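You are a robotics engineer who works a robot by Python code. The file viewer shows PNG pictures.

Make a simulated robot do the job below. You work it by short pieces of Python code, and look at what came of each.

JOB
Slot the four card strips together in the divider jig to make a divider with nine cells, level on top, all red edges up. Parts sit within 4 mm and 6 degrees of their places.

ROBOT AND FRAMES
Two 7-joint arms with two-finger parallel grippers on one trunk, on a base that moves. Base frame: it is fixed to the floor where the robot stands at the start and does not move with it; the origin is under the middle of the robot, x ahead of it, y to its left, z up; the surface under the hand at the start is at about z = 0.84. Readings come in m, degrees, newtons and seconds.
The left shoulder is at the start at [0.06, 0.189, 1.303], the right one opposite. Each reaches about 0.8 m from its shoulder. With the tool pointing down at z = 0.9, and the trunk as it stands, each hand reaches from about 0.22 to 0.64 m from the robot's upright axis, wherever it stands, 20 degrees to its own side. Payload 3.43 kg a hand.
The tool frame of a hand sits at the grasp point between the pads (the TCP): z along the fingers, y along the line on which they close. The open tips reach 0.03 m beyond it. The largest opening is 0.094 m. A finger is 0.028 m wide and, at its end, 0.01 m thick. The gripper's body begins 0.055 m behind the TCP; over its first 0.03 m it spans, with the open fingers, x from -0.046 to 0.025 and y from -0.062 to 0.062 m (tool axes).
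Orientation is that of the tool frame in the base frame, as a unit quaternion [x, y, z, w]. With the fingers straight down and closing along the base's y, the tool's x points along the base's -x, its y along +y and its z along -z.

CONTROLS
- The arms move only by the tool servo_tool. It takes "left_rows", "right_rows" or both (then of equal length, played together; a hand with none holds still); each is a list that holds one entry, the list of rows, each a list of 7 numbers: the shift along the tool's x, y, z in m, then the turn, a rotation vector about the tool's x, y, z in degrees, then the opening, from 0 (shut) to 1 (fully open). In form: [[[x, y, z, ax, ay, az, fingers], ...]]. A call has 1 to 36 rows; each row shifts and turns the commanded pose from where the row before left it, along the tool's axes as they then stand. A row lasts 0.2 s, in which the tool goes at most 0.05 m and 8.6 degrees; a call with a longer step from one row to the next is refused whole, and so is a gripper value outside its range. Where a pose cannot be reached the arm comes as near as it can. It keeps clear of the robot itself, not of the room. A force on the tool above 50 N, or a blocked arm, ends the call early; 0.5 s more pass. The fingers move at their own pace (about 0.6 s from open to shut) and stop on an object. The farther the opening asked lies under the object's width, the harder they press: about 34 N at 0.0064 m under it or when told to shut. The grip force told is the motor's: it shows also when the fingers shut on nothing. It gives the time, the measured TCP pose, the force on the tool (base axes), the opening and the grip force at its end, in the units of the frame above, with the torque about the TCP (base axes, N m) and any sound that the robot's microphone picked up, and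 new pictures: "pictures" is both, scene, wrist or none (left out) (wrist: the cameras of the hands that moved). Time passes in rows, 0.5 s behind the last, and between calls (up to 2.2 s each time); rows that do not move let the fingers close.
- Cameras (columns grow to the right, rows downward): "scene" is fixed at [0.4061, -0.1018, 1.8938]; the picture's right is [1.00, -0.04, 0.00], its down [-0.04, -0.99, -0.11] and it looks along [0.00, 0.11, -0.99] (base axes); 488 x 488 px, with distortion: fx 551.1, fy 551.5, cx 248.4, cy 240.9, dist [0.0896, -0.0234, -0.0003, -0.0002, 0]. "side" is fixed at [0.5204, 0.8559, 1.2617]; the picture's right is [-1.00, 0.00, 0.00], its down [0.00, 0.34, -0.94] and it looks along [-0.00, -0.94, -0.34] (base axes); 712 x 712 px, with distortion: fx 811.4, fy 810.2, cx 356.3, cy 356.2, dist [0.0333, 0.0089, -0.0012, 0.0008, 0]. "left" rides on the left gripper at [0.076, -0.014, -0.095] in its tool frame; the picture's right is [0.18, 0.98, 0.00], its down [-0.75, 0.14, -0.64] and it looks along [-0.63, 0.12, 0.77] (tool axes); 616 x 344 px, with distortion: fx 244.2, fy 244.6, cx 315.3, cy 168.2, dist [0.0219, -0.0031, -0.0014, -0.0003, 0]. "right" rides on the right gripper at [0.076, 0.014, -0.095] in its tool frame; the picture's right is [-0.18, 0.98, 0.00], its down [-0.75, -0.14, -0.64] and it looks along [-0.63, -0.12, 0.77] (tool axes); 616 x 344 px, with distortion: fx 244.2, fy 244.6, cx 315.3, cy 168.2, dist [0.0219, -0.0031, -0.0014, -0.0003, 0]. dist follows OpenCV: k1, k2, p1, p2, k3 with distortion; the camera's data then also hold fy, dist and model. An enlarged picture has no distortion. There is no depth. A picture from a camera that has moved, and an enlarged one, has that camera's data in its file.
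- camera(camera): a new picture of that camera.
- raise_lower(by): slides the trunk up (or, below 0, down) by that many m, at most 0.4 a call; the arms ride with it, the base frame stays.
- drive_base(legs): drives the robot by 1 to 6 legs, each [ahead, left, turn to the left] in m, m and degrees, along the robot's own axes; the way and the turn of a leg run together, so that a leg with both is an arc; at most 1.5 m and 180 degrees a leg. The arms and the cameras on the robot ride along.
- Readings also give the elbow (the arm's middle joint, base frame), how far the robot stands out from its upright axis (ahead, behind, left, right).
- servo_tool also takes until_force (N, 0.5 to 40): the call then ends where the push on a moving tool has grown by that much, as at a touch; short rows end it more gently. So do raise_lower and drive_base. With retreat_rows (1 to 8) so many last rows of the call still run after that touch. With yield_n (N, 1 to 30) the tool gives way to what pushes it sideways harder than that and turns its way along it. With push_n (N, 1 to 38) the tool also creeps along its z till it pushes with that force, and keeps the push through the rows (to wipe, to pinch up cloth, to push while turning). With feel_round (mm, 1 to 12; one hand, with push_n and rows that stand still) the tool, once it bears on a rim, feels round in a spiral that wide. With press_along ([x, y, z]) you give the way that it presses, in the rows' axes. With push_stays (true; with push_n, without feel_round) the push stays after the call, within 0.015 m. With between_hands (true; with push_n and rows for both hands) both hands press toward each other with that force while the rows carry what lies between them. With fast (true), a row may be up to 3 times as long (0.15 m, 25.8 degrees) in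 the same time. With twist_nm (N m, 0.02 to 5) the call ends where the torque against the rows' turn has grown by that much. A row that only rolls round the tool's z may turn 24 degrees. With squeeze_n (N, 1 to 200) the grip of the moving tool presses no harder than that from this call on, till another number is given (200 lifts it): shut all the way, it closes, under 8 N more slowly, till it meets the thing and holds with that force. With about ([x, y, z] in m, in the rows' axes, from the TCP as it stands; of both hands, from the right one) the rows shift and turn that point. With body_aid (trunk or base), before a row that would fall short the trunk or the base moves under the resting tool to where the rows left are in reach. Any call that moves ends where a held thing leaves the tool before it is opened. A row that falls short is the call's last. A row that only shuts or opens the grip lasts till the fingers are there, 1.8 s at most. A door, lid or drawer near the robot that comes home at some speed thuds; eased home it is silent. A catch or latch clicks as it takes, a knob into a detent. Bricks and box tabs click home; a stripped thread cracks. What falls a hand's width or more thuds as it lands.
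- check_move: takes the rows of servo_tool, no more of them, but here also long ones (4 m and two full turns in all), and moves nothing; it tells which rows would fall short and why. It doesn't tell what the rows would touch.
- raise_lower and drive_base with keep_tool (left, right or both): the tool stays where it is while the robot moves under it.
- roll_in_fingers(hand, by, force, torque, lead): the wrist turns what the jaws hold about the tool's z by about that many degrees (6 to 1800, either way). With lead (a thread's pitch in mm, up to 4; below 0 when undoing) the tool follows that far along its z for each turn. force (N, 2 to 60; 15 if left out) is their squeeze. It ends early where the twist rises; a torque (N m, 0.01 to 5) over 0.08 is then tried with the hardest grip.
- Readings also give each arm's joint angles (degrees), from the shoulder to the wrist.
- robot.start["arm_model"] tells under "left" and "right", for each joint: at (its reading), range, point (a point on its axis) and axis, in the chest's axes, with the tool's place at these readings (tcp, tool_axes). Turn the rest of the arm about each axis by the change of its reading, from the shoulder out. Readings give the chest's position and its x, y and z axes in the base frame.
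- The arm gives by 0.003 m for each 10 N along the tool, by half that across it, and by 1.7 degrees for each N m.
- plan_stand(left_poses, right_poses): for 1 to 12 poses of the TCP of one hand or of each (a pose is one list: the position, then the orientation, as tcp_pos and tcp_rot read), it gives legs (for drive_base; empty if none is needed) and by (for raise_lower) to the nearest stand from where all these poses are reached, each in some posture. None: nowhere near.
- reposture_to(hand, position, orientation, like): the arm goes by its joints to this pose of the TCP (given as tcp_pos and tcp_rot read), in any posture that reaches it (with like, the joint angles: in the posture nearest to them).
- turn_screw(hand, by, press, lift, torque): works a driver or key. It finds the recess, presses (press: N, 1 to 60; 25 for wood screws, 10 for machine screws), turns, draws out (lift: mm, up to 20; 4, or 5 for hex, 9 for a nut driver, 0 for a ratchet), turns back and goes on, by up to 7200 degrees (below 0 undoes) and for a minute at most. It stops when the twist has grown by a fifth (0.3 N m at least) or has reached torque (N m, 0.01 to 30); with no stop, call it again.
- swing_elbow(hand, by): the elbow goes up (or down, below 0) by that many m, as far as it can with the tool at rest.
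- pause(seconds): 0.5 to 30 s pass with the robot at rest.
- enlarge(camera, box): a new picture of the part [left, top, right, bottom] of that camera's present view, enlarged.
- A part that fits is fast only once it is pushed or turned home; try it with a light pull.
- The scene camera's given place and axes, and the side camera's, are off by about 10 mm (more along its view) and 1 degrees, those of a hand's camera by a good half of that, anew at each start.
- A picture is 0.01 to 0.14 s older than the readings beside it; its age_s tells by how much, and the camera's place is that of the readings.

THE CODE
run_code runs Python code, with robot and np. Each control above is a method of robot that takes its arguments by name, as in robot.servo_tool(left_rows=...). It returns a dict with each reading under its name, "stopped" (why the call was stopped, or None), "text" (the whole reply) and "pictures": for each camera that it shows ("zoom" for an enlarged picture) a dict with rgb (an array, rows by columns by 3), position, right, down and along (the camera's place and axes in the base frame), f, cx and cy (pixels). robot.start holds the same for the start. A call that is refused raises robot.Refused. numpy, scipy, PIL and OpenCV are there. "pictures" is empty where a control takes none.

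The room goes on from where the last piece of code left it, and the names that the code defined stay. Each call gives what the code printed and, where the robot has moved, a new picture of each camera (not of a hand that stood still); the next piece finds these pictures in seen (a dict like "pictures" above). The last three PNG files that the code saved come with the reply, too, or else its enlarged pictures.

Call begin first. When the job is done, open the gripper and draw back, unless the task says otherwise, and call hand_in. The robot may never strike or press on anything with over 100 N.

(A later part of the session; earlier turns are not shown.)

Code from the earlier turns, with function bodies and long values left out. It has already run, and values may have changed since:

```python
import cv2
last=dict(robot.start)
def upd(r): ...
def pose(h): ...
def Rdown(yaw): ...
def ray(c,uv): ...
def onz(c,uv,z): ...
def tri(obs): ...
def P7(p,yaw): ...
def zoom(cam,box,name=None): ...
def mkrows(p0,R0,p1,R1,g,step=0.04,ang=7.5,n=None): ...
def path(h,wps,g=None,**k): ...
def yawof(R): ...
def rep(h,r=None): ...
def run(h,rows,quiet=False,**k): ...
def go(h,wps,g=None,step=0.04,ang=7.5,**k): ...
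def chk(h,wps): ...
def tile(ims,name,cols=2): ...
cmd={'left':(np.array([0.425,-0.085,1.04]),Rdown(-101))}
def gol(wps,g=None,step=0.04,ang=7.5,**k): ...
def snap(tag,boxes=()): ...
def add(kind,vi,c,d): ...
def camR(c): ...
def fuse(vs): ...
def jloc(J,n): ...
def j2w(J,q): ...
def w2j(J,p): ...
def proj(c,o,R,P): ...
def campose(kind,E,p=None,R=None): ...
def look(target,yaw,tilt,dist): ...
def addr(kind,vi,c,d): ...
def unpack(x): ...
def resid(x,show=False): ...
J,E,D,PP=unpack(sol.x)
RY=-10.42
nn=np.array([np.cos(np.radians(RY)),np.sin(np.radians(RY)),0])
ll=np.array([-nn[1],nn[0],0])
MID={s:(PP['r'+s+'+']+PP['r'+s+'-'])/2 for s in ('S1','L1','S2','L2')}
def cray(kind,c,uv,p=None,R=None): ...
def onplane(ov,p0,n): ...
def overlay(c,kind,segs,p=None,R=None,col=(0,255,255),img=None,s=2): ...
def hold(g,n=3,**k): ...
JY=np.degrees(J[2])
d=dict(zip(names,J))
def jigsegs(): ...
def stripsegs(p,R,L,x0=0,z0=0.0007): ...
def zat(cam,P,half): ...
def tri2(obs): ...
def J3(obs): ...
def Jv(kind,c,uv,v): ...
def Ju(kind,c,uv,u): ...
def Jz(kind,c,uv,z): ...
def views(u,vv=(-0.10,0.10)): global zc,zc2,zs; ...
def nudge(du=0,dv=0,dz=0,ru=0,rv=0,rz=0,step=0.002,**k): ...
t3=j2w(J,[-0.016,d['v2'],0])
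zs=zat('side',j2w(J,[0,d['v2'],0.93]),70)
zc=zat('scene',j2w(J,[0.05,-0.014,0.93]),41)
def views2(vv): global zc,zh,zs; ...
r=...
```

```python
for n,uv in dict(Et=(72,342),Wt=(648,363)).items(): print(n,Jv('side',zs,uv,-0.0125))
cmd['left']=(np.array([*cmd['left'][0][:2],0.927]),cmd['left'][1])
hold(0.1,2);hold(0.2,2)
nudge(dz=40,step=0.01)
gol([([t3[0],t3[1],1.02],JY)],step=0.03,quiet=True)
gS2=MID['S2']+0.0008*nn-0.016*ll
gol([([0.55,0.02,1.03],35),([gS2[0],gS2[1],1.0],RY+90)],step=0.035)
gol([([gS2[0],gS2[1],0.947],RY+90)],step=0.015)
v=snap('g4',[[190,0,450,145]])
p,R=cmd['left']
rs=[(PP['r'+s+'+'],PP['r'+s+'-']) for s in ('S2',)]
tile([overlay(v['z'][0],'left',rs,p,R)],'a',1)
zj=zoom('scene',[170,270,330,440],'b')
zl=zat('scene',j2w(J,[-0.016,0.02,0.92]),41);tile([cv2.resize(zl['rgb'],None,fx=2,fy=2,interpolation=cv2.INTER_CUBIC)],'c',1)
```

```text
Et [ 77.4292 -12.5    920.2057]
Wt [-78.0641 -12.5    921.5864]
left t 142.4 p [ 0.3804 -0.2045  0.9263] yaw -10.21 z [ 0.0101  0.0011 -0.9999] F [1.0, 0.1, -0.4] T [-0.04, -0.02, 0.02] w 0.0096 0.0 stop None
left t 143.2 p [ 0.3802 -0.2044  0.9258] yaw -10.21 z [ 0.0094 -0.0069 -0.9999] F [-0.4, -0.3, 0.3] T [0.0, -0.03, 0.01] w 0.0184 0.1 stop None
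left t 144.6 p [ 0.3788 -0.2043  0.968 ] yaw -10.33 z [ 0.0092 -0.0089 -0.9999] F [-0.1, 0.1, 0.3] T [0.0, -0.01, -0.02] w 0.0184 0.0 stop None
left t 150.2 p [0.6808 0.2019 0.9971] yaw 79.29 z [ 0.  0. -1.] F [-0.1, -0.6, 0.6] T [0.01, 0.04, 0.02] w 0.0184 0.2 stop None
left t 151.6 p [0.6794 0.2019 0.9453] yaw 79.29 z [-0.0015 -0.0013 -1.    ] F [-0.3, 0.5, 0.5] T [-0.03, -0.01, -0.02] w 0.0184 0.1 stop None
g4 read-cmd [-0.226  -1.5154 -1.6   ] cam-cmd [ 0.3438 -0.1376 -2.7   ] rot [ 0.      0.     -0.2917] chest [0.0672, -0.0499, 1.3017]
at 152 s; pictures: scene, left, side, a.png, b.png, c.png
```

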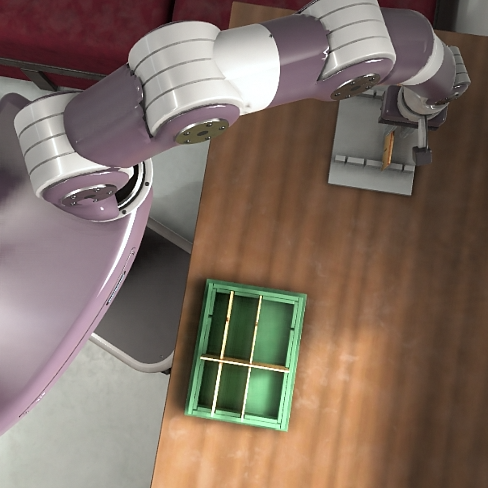

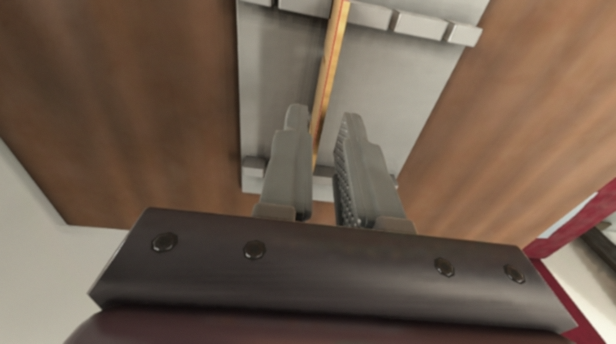

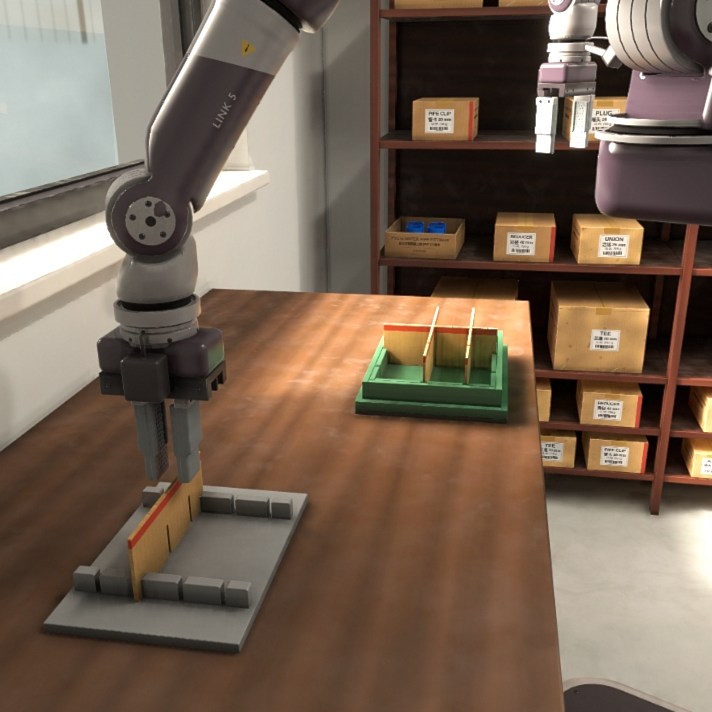

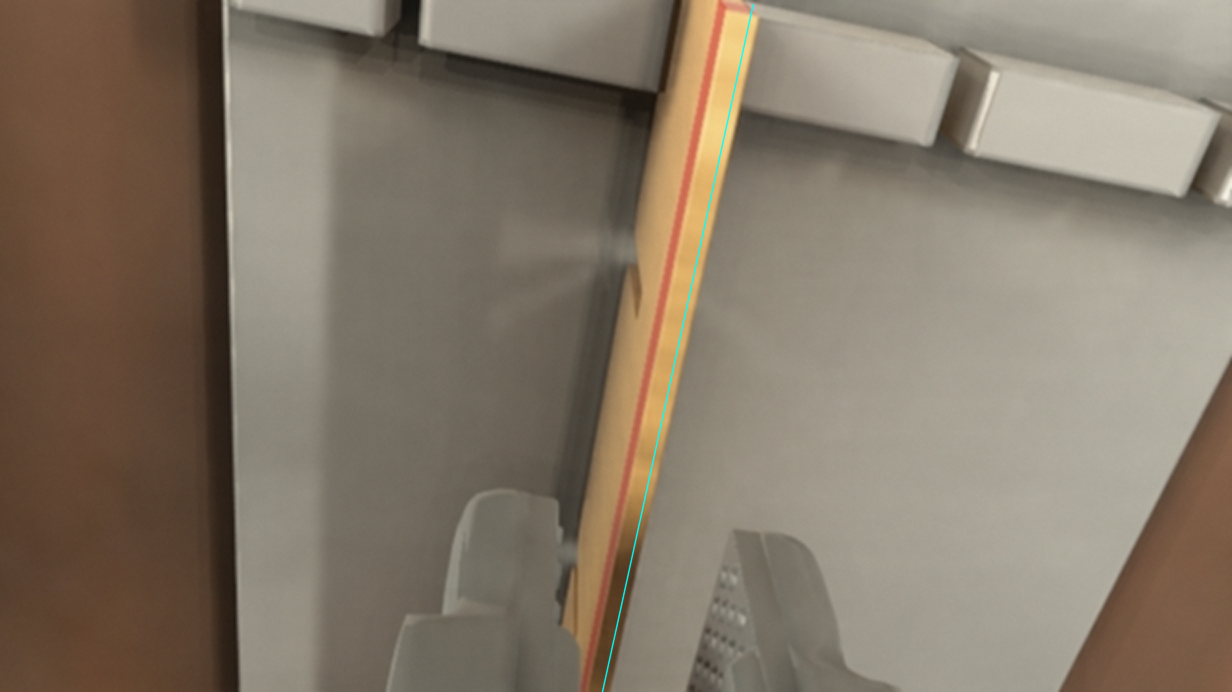

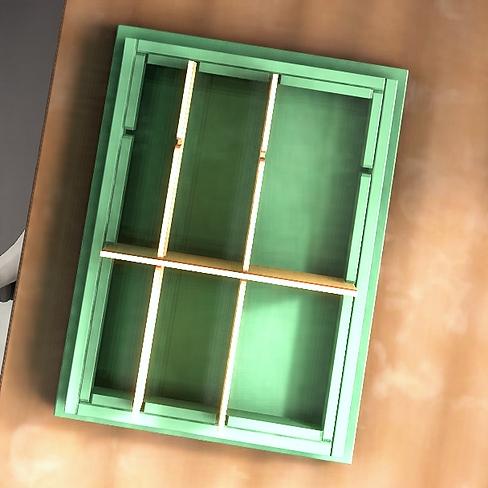

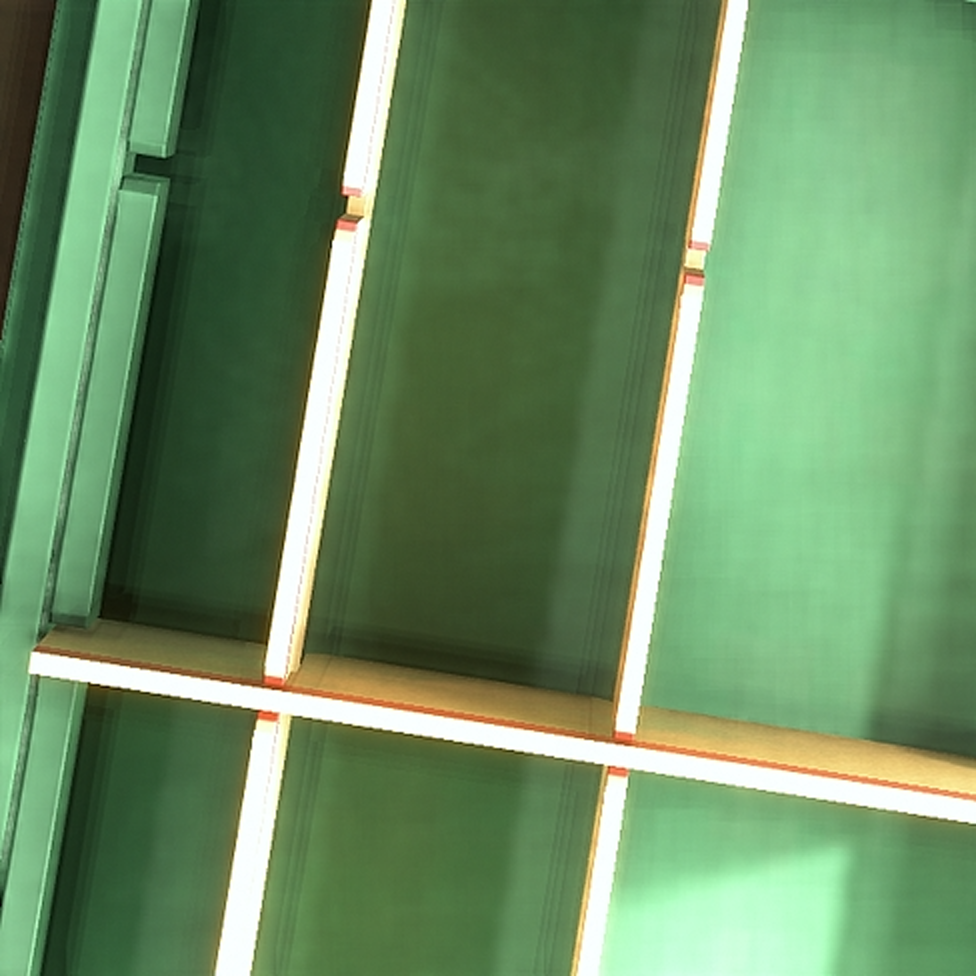

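```python
for uv in [(350,207),(697,262)]: print('long slot',Jz('scene',zl,((uv[0]-0.5)/2,(uv[1]-0.5)/2),0.920))
gol([([gS2[0],gS2[1],0.918],RY+90)],step=0.01)
hold(0.09,3);hold(0.0,4)
assert last['left_finger_force']>20
gol([([gS2[0],gS2[1],0.942],RY+90)],step=0.005)
gol([([gS2[0],gS2[1],1.03],RY+90)],step=0.02)
t4=j2w(J,[-0.016,0.0582,0])
gol([([0.54,0.03,1.035],35),([t4[0],t4[1],1.035],JY)],step=0.03,ang=6)
gol([([t4[0],t4[1],0.995],JY)],step=0.015);hold(0,2)
views2(d['v1'])
```

```text
long slot [-42.3666  58.2802 920.    ]
long slot [  9.5227  58.2808 920.    ]
left t 153.2 p [0.6806 0.2028 0.9161] yaw 79.29 z [ 0.  0. -1.] F [-0.6, -0.3, -0.1] T [0.0, 0.0, 0.0] w 0.0184 0.1 stop None
left t 154.1 p [0.6795 0.2028 0.9157] yaw 79.29 z [-0.0015 -0.0013 -1.    ] F [0.4, 0.6, -0.2] T [0.0, -0.01, 0.04] w 0.0094 0.0 stop None
left t 155.3 p [0.6788 0.2025 0.9162] yaw 79.29 z [-0.0015 -0.0013 -1.    ] F [-0.1, -0.1, 0.3] T [0.01, -0.03, 0.0] w 0.0017 34.2 stop None
left t 156.7 p [0.6811 0.2035 0.9399] yaw 79.29 z [-0.0015 -0.0013 -1.    ] F [-0.7, -0.8, -0.5] T [0.0, -0.02, 0.01] w 0.0017 34.3 stop None
left t 158.2 p [0.6819 0.2031 1.0287] yaw 79.29 z [-0.0028  0.0003 -1.    ] F [-0.9, -0.1, 0.0] T [-0.01, 0.04, -0.01] w 0.0017 33.3 stop None
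left t 162.6 p [ 0.3921 -0.1334  1.0338] yaw -10.55 z [ 0.002  -0.0002 -1.    ] F [-0.3, 0.4, 0.6] T [0.01, -0.05, 0.01] w 0.0017 33.9 stop None
left t 163.6 p [ 0.3945 -0.1338  0.9951] yaw -10.55 z [ 0.002  -0.0002 -1.    ] F [0.4, 0.2, -0.4] T [-0.01, 0.01, 0.01] w 0.0017 33.5 stop None
left t 164.0 p [ 0.3945 -0.1339  0.9955] yaw -10.55 z [ 0.002  -0.0002 -1.    ] F [0.2, 0.4, 0.0] T [0.02, 0.0, -0.01] w 0.0017 33.7 stop None
at 164 s; pictures: scene, left, side, b.png, c.png, a.png
```

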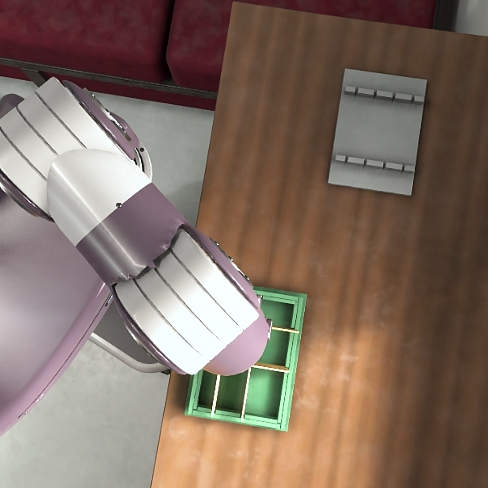

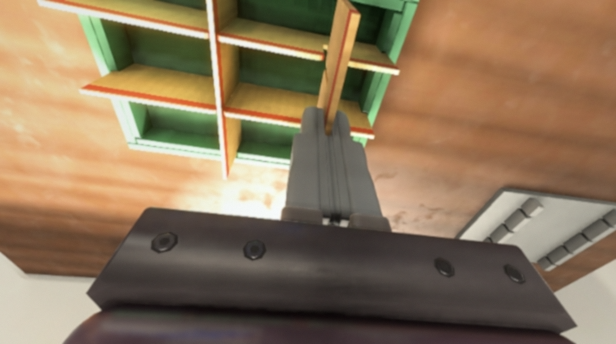

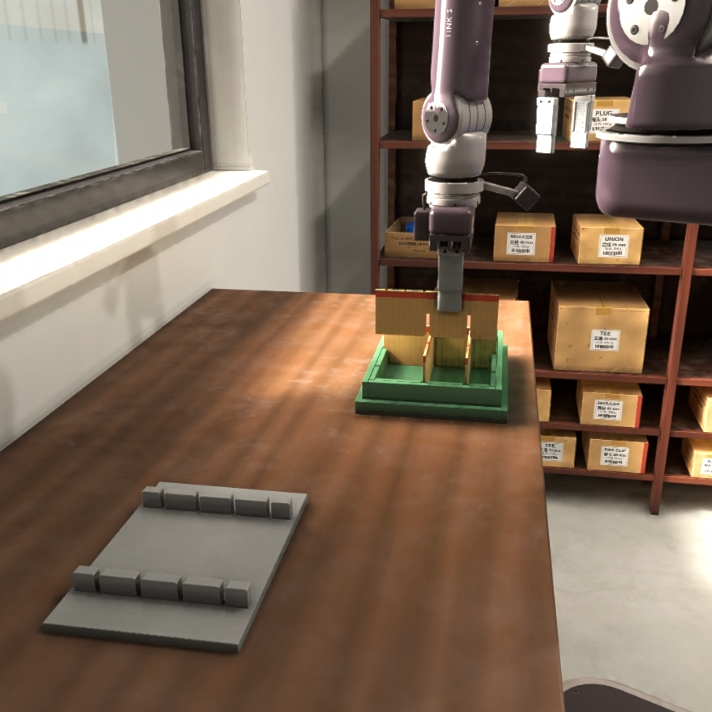

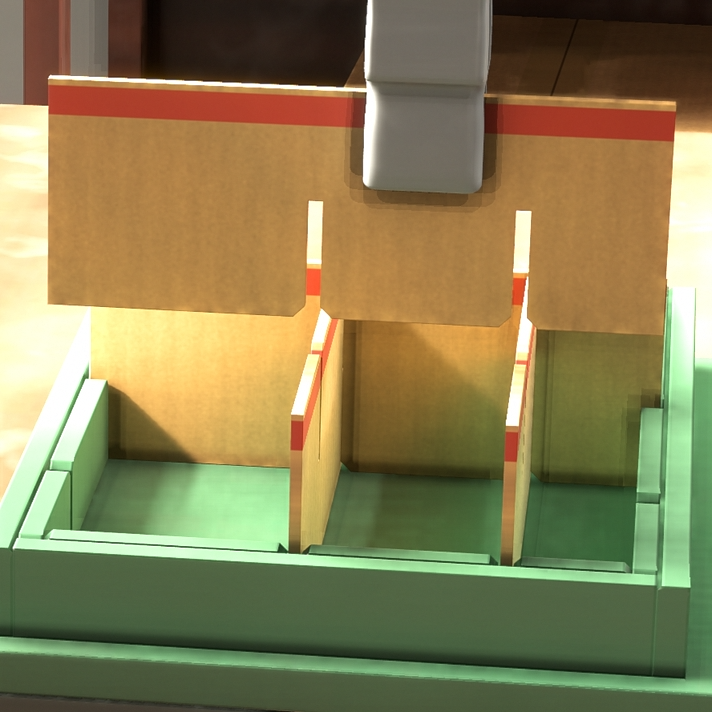

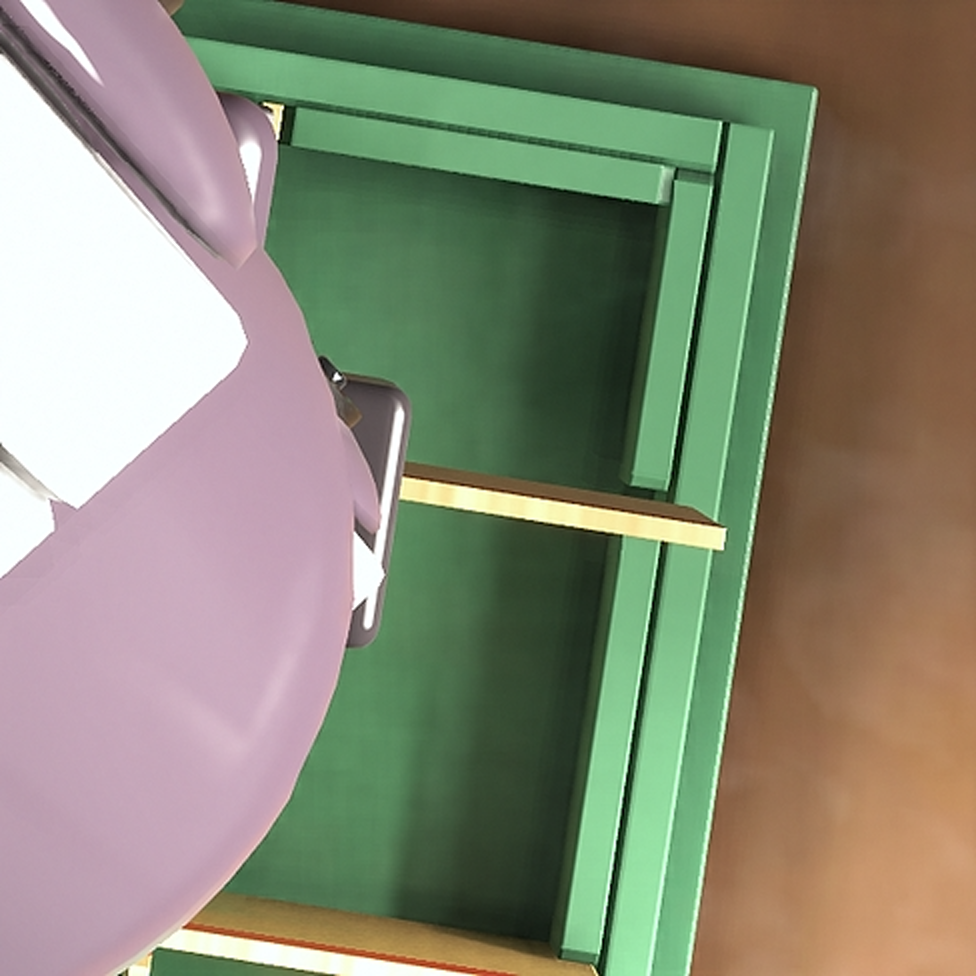

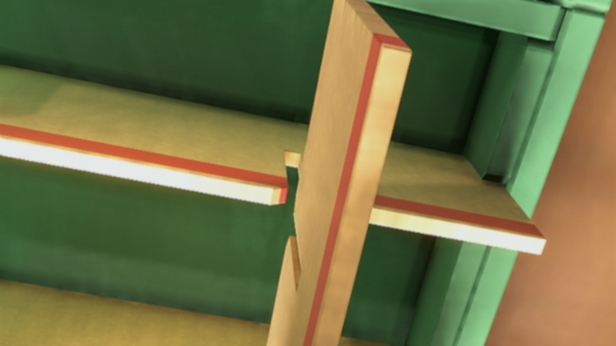

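```python
M={n:Jv('side',zs,uv,0.0595) for n,uv in dict(Et=(49,77),Eb=(48,303),Wt=(676,102),Wb=(664,335),s2b=(313,306),s1b=(520,316)).items()}
for n in M: print(n,M[n])
eb=Jz('scene',zc,(345,254),M['Eb'][2]/1e3);et=Jz('scene',zc,(363,264),M['Et'][2]/1e3);print(eb,et)
du=-16.3-(M['s2b'][0]+M['s1b'][0])/2;dv=np.clip(59.7-eb[1],-1,1)*0.7;print(du,dv)
nudge(du=du,dv=dv,dz=-5);hold(0,2)
views2(d['v1'])
```

```text
Et [ 78.3686  59.5    990.3262]
Eb [ 78.6823  59.5    930.3132]
Wt [-77.3553  59.5    990.0029]
Wb [-77.4574  59.5    929.5083]
s2b [ 10.6374  59.5    932.8444]
s1b [-41.5186  59.5    932.7518]
[ 78.4512  59.413  930.3132] [ 78.4593  59.8444 990.3262]
-0.8593925525350556 0.2009137144213078
left t 165.0 p [ 0.3925 -0.1335  0.9901] yaw -10.55 z [ 0.002  -0.0002 -1.    ] F [0.1, 0.2, 0.1] T [-0.01, -0.02, -0.01] w 0.0017 33.8 stop None
left t 165.5 p [ 0.3924 -0.1334  0.9901] yaw -10.55 z [ 0.002  -0.0002 -1.    ] F [0.7, 0.2, -0.4] T [0.0, 0.01, 0.0] w 0.0017 34.4 stop None
at 166 s; pictures: scene, left, side, b.png, c.png, a.png
```

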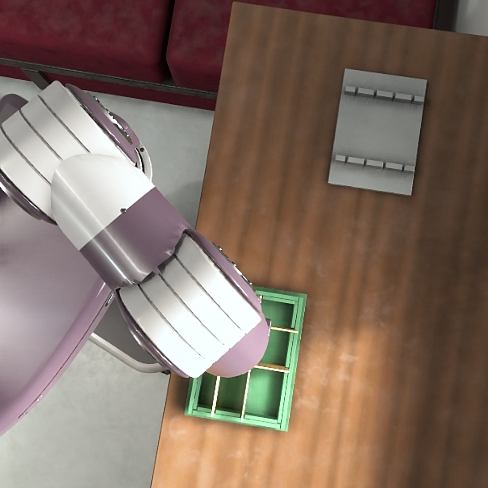

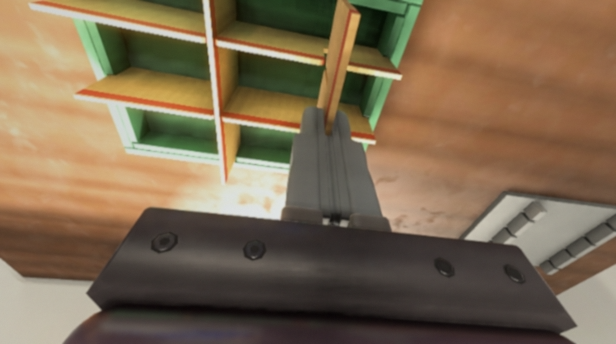

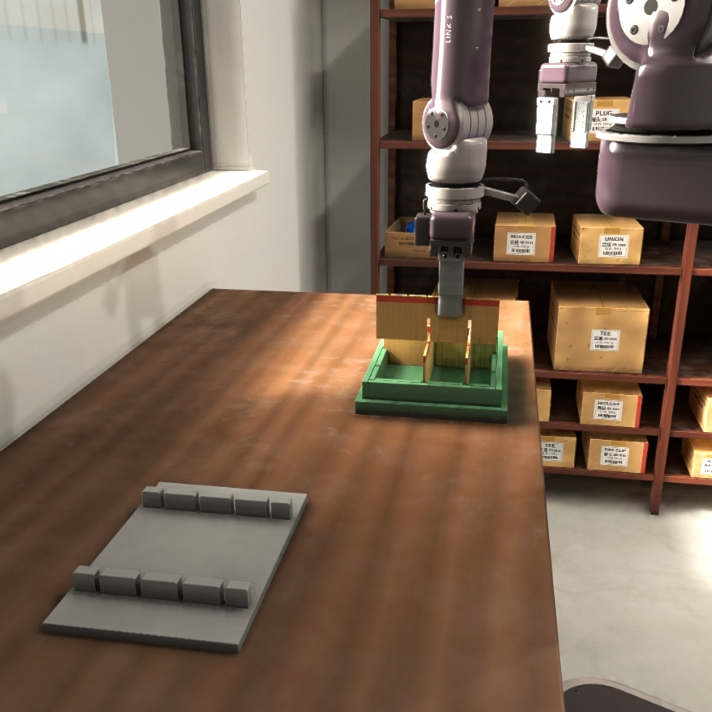

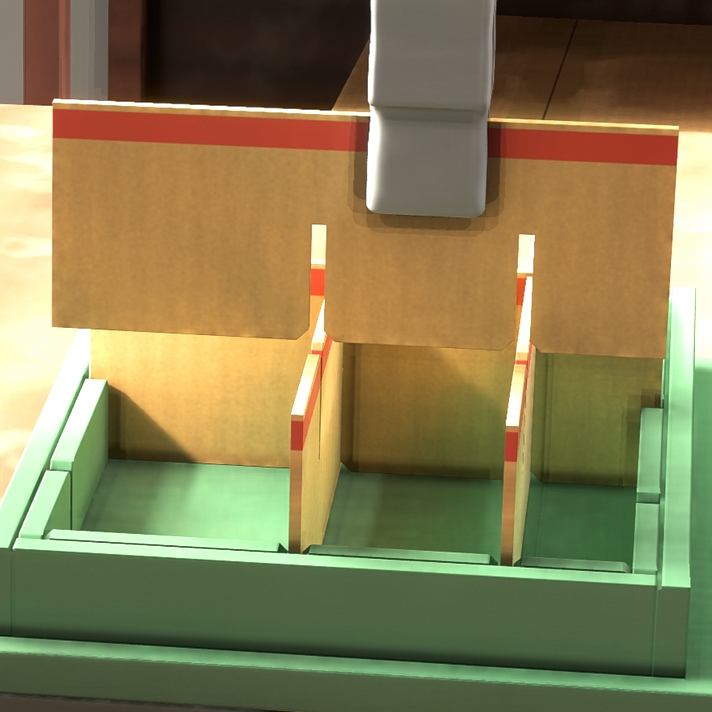

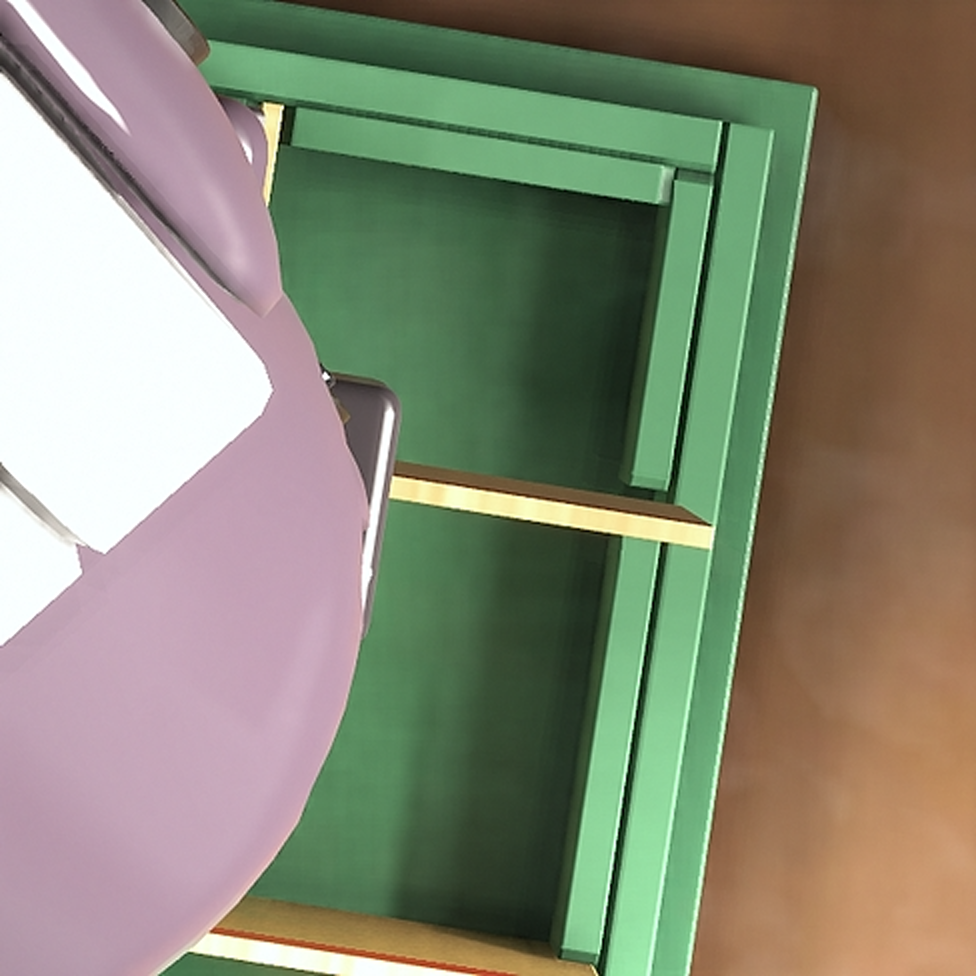

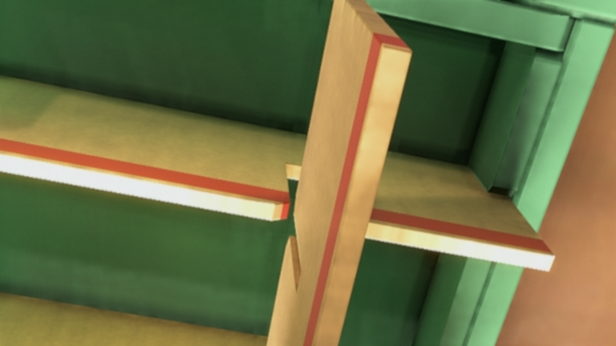

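```python
nudge(rz=-0.25,dv=0.2,du=0.2)
r=nudge(dz=-14,until_force=3)
if not r['stopped']: r=nudge(dz=-20,until_force=4)
if not r['stopped']: r=nudge(dz=-10,until_force=4)
if not r['stopped']: r=nudge(dz=-14,until_force=5)
if not r['stopped']: r=nudge(dz=-8,step=0.001,until_force=4)
hold(0,3);print(cmd['left'][0])
views2(d['v1'])
```

```text
left t 165.8 p [ 0.3925 -0.1334  0.9901] yaw -10.55 z [ 0.002  -0.0002 -1.    ] F [-0.7, 1.2, -0.8] T [-0.01, 0.02, 0.01] w 0.0017 34.6 stop None
left t 168.0 p [ 0.3942 -0.1336  0.9757] yaw -10.55 z [ 0.002  -0.0002 -1.    ] F [0.4, -0.1, -0.2] T [-0.02, 0.04, -0.02] w 0.0017 33.9 stop None
left t 170.5 p [ 0.3921 -0.1355  0.9568] yaw -10.55 z [ 0.002  -0.0002 -1.    ] F [0.6, -0.3, 0.0] T [-0.01, 0.02, 0.01] w 0.0017 34.2 stop None
left t 172.1 p [ 0.3922 -0.1342  0.9447] yaw -10.90 z [ 0.  0. -1.] F [-0.1, -0.8, 0.2] T [-0.05, 0.01, 0.06] w 0.0017 34.2 stop None
left t 174.0 p [ 0.3916 -0.1343  0.9312] yaw -10.78 z [-0.0002 -0.002  -1.    ] F [-0.4, -2.3, 1.3] T [-0.1, 0.09, 0.12] w 0.0017 34.1 stop None
left t 175.9 p [ 0.3933 -0.1342  0.9278] yaw -10.90 z [ 0.  0. -1.] F [0.4, -1.2, -0.7] T [-0.01, -0.04, 0.05] w 0.0017 33.7 stop stopped in row 7 (left hand): the force on the tool changed by as much as was asked; the commanded pose now lies on the row's line, as far along as the tool got
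: [[0.8277, -0.5612, -0.0013], [0.5612, 0.8277, 0.0007], [0.0007, -0.0013, 1.0]]
stops so far: 1
stopped in row 7 (left hand): the force on the tool changed by as much as was asked; the commanded pose now lies on the row's line, as far along as the tool got
left t 176.5 p [ 0.3932 -0.1342  0.9278] yaw -10.90 z [ 0.  0. -1.] F [-0.3, 0.7, 0.0] T [-0.03, -0.02, 0.01] w 0.0017 34.7 stop None
[ 0.3931 -0.1342  0.9278]
at 177 s; pictures: scene, left, side, b.png, c.png, a.png
```

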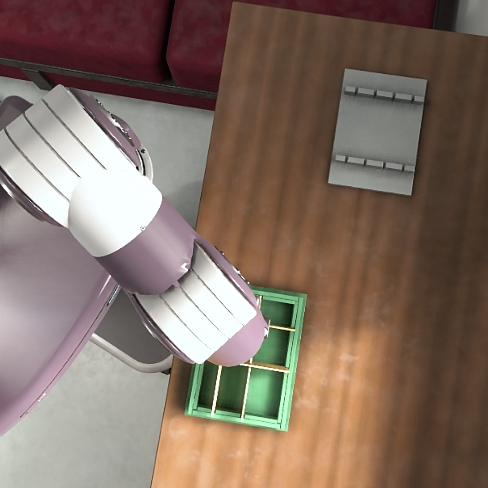

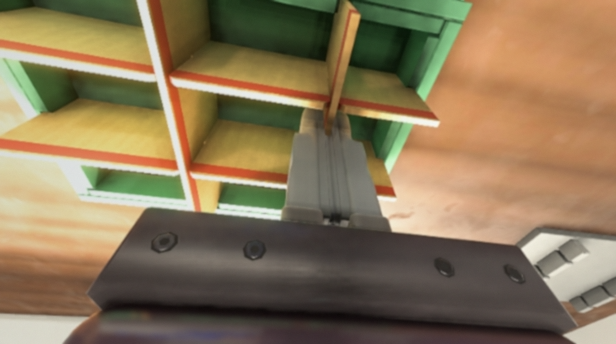

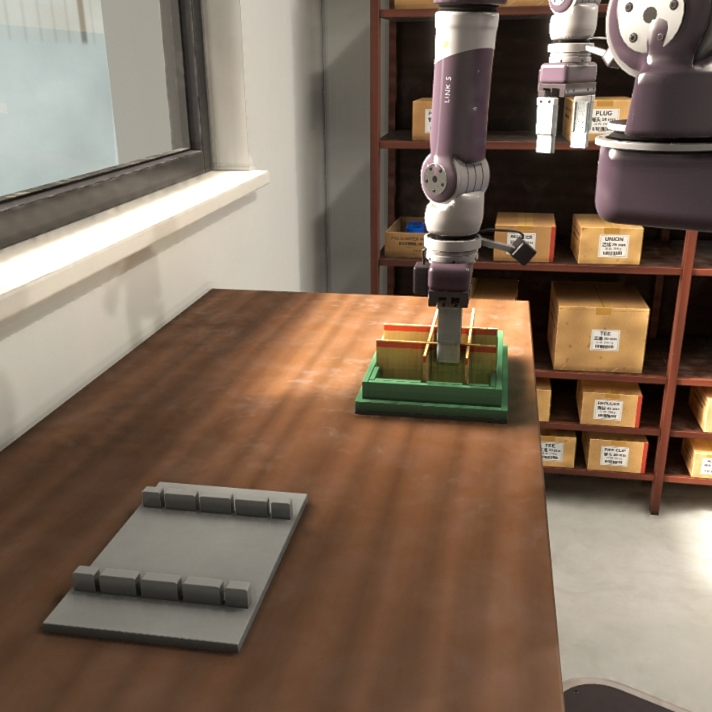

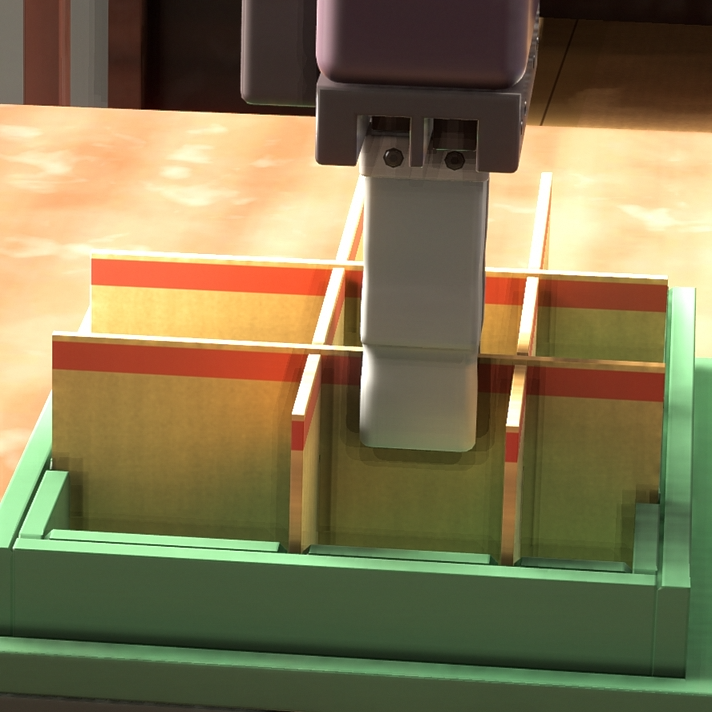

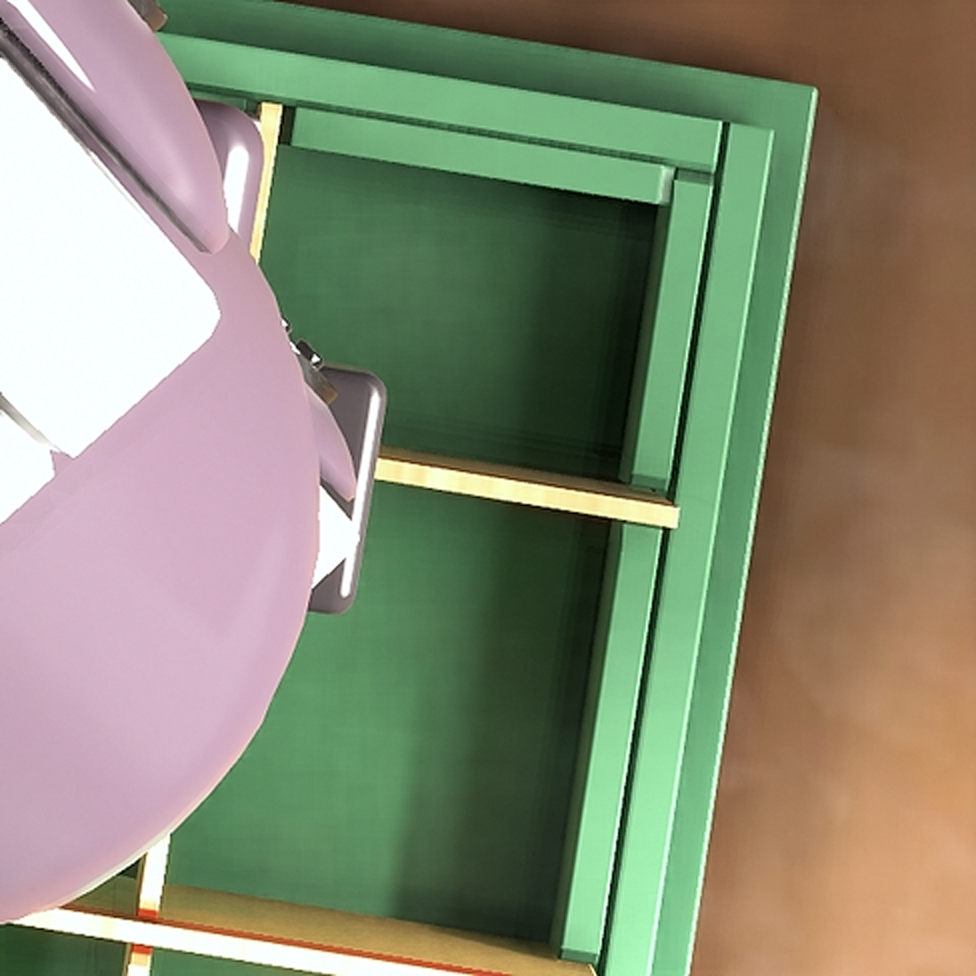

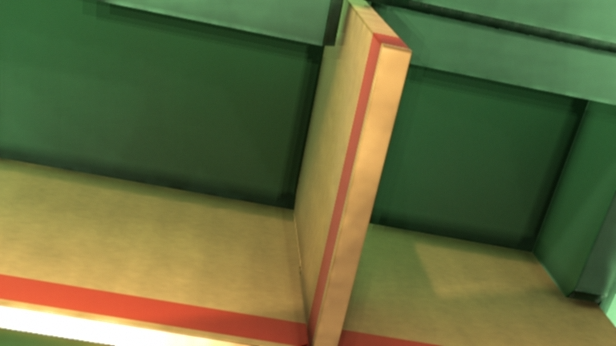

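```python
hold(0.1,2);hold(0.2,2)
nudge(dz=45,step=0.01)
gol([([t4[0],t4[1],1.04],JY)],step=0.03,quiet=True)
gol([([0.33,-0.18,1.05],JY)],g=1.0,step=0.03)
zh=zoom('left',[170,0,470,168]);tile([zh['rgb']],'a',1)
gol([([0.48,0.0,1.1],JY),([0.52,0.2,1.12],JY)],g=1.0,step=0.035)
zs=zat('side',j2w(J,[0,0.01,0.89]),80);tile([zs['rgb']],'b',1)
zj=zoom('scene',[180,285,315,425]);tile([cv2.resize(zj['rgb'],None,fx=2,fy=2,interpolation=cv2.INTER_CUBIC)],'c',1)
```

```text
left t 177.3 p [ 0.3933 -0.1341  0.9278] yaw -10.90 z [ 0.0002  0.002  -1.    ] F [0.2, 0.4, -0.4] T [0.0, -0.01, 0.0] w 0.0098 0.1 stop None
left t 178.1 p [ 0.3934 -0.134   0.9277] yaw -10.90 z [-0.0018  0.0022 -1.    ] F [0.3, 0.4, -1.0] T [0.01, 0.0, 0.0] w 0.0186 0.0 stop None
left t 179.6 p [ 0.3919 -0.134   0.9713] yaw -10.90 z [-0.0018  0.0022 -1.    ] F [0.7, 0.0, 0.3] T [0.01, -0.02, 0.01] w 0.0186 0.0 stop None
left t 181.6 p [ 0.3294 -0.1779  1.0485] yaw -10.67 z [ 0.0018 -0.0022 -1.    ] F [-0.8, -0.3, -0.3] T [-0.01, 0.01, -0.02] w 0.0937 0.0 stop None
left t 184.8 p [0.5199 0.198  1.1162] yaw -10.67 z [-0.0025 -0.0058 -1.    ] F [-0.8, 0.7, 0.6] T [0.01, 0.01, 0.0] w 0.0937 0.0 stop None
at 185 s; pictures: scene, left, side, a.png, b.png, c.png
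```

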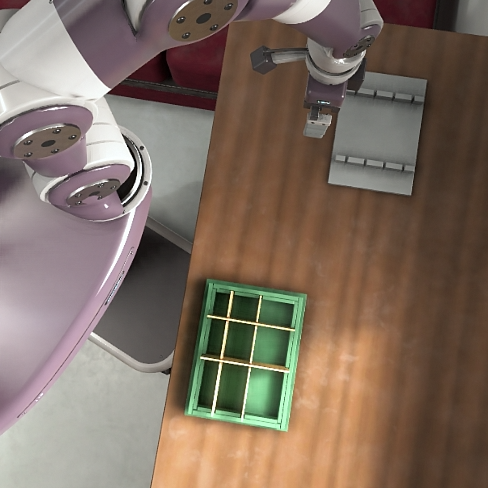

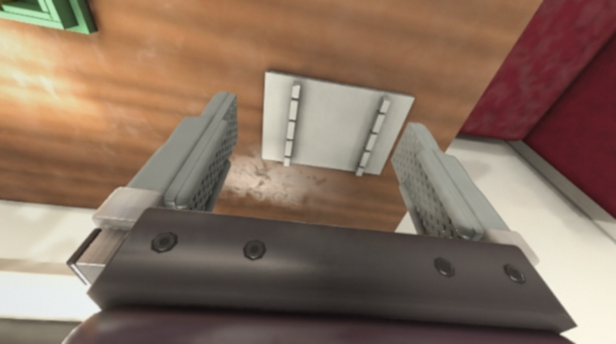

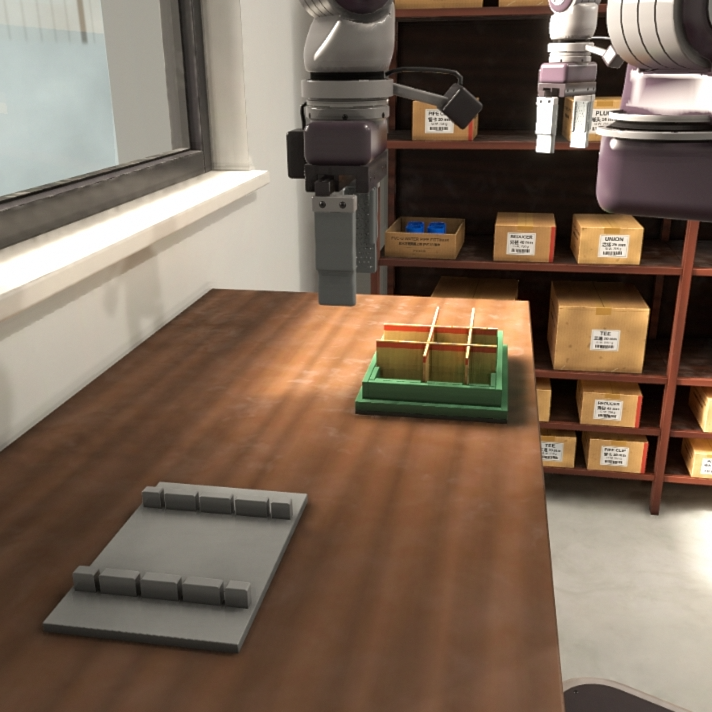

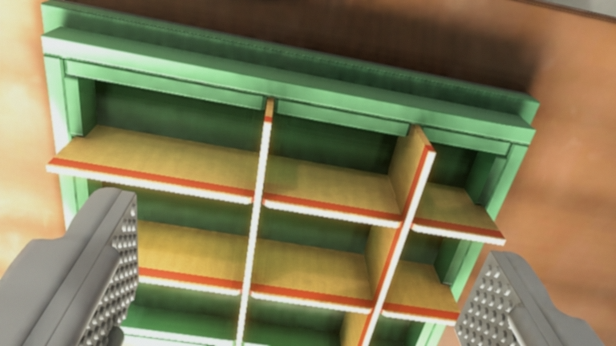

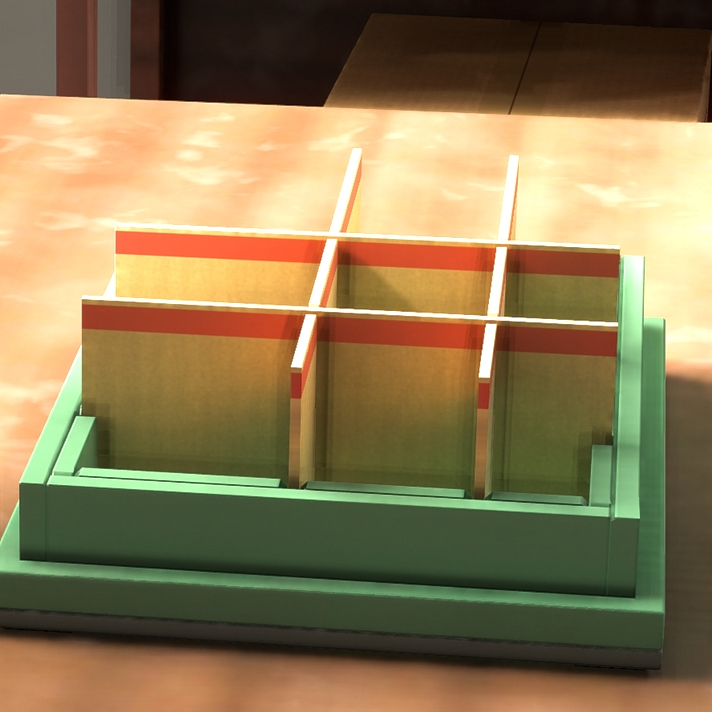

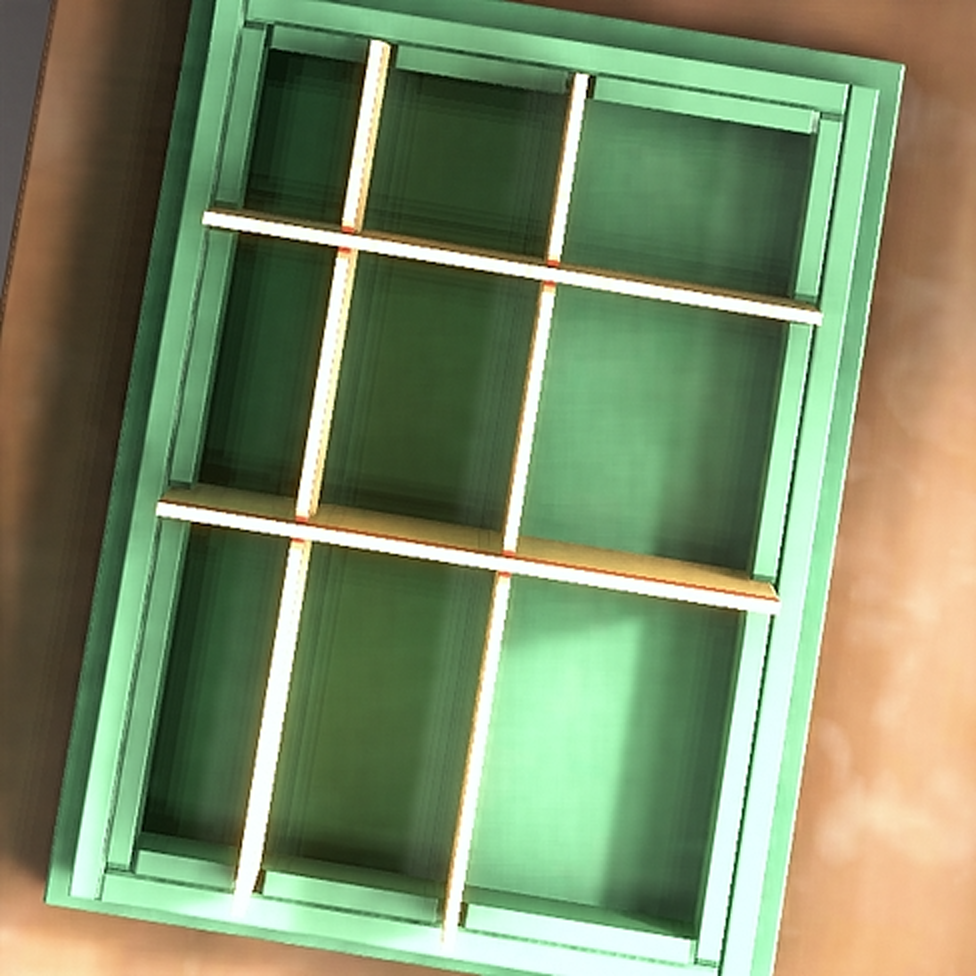

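```python
for n,(s,c) in dict(L1N=((484,378),(378,41)),L1S=((514,155),(240,915)),L2N=((296,368),(582,74)),L2S=((357,148),(447,943)),S1E=((116,228),(779,608)),S1W=((619,247),(157,509)),S2E=((83,297),(821,319)),S2W=((617,324),(203,218))).items():
    print(n,J3([('side',zs,s),('scene',zj,((c[0]-.5)/2,(c[1]-.5)/2))]))
print('grooves',d['u1'],d['u2'],d['v1'],d['v2'],'floor',d['zp'])
print('jig NE corner now',Jz('scene',zj,(452,32.5),d['zp']),d['pa'],d['pb'])
```

```text
L1N (array([-42.3654, 108.3669, 920.8786]), np.float64(0.03))
L1S (array([ -42.1231, -107.3612,  921.001 ]), np.float64(0.03))
L2N (array([  9.55  , 108.1585, 920.9216]), np.float64(0.17))
L2S (array([   9.3762, -105.8798,  921.6552]), np.float64(0.37))
S1E (array([ 77.6595, -14.0405, 919.7314]), np.float64(0.17))
S1W (array([-77.9408, -14.0671, 920.9186]), np.float64(0.28))
S2E (array([ 77.3849,  57.4437, 921.1904]), np.float64(0.07))
S2W (array([-78.2711,  58.1767, 921.099 ]), np.float64(0.31))
grooves -0.04186498359809772 0.010075074984045468 0.057806787732120994 -0.013997298908263801 floor 0.8609907745665565
jig NE corner now [ 94.6371 124.2985 860.9908] 0.0946315569034406 0.12451458150059849
at 185 s; pictures: none, as the robot has not moved
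```

Request:
hand_in()

```text
Handed in.
```

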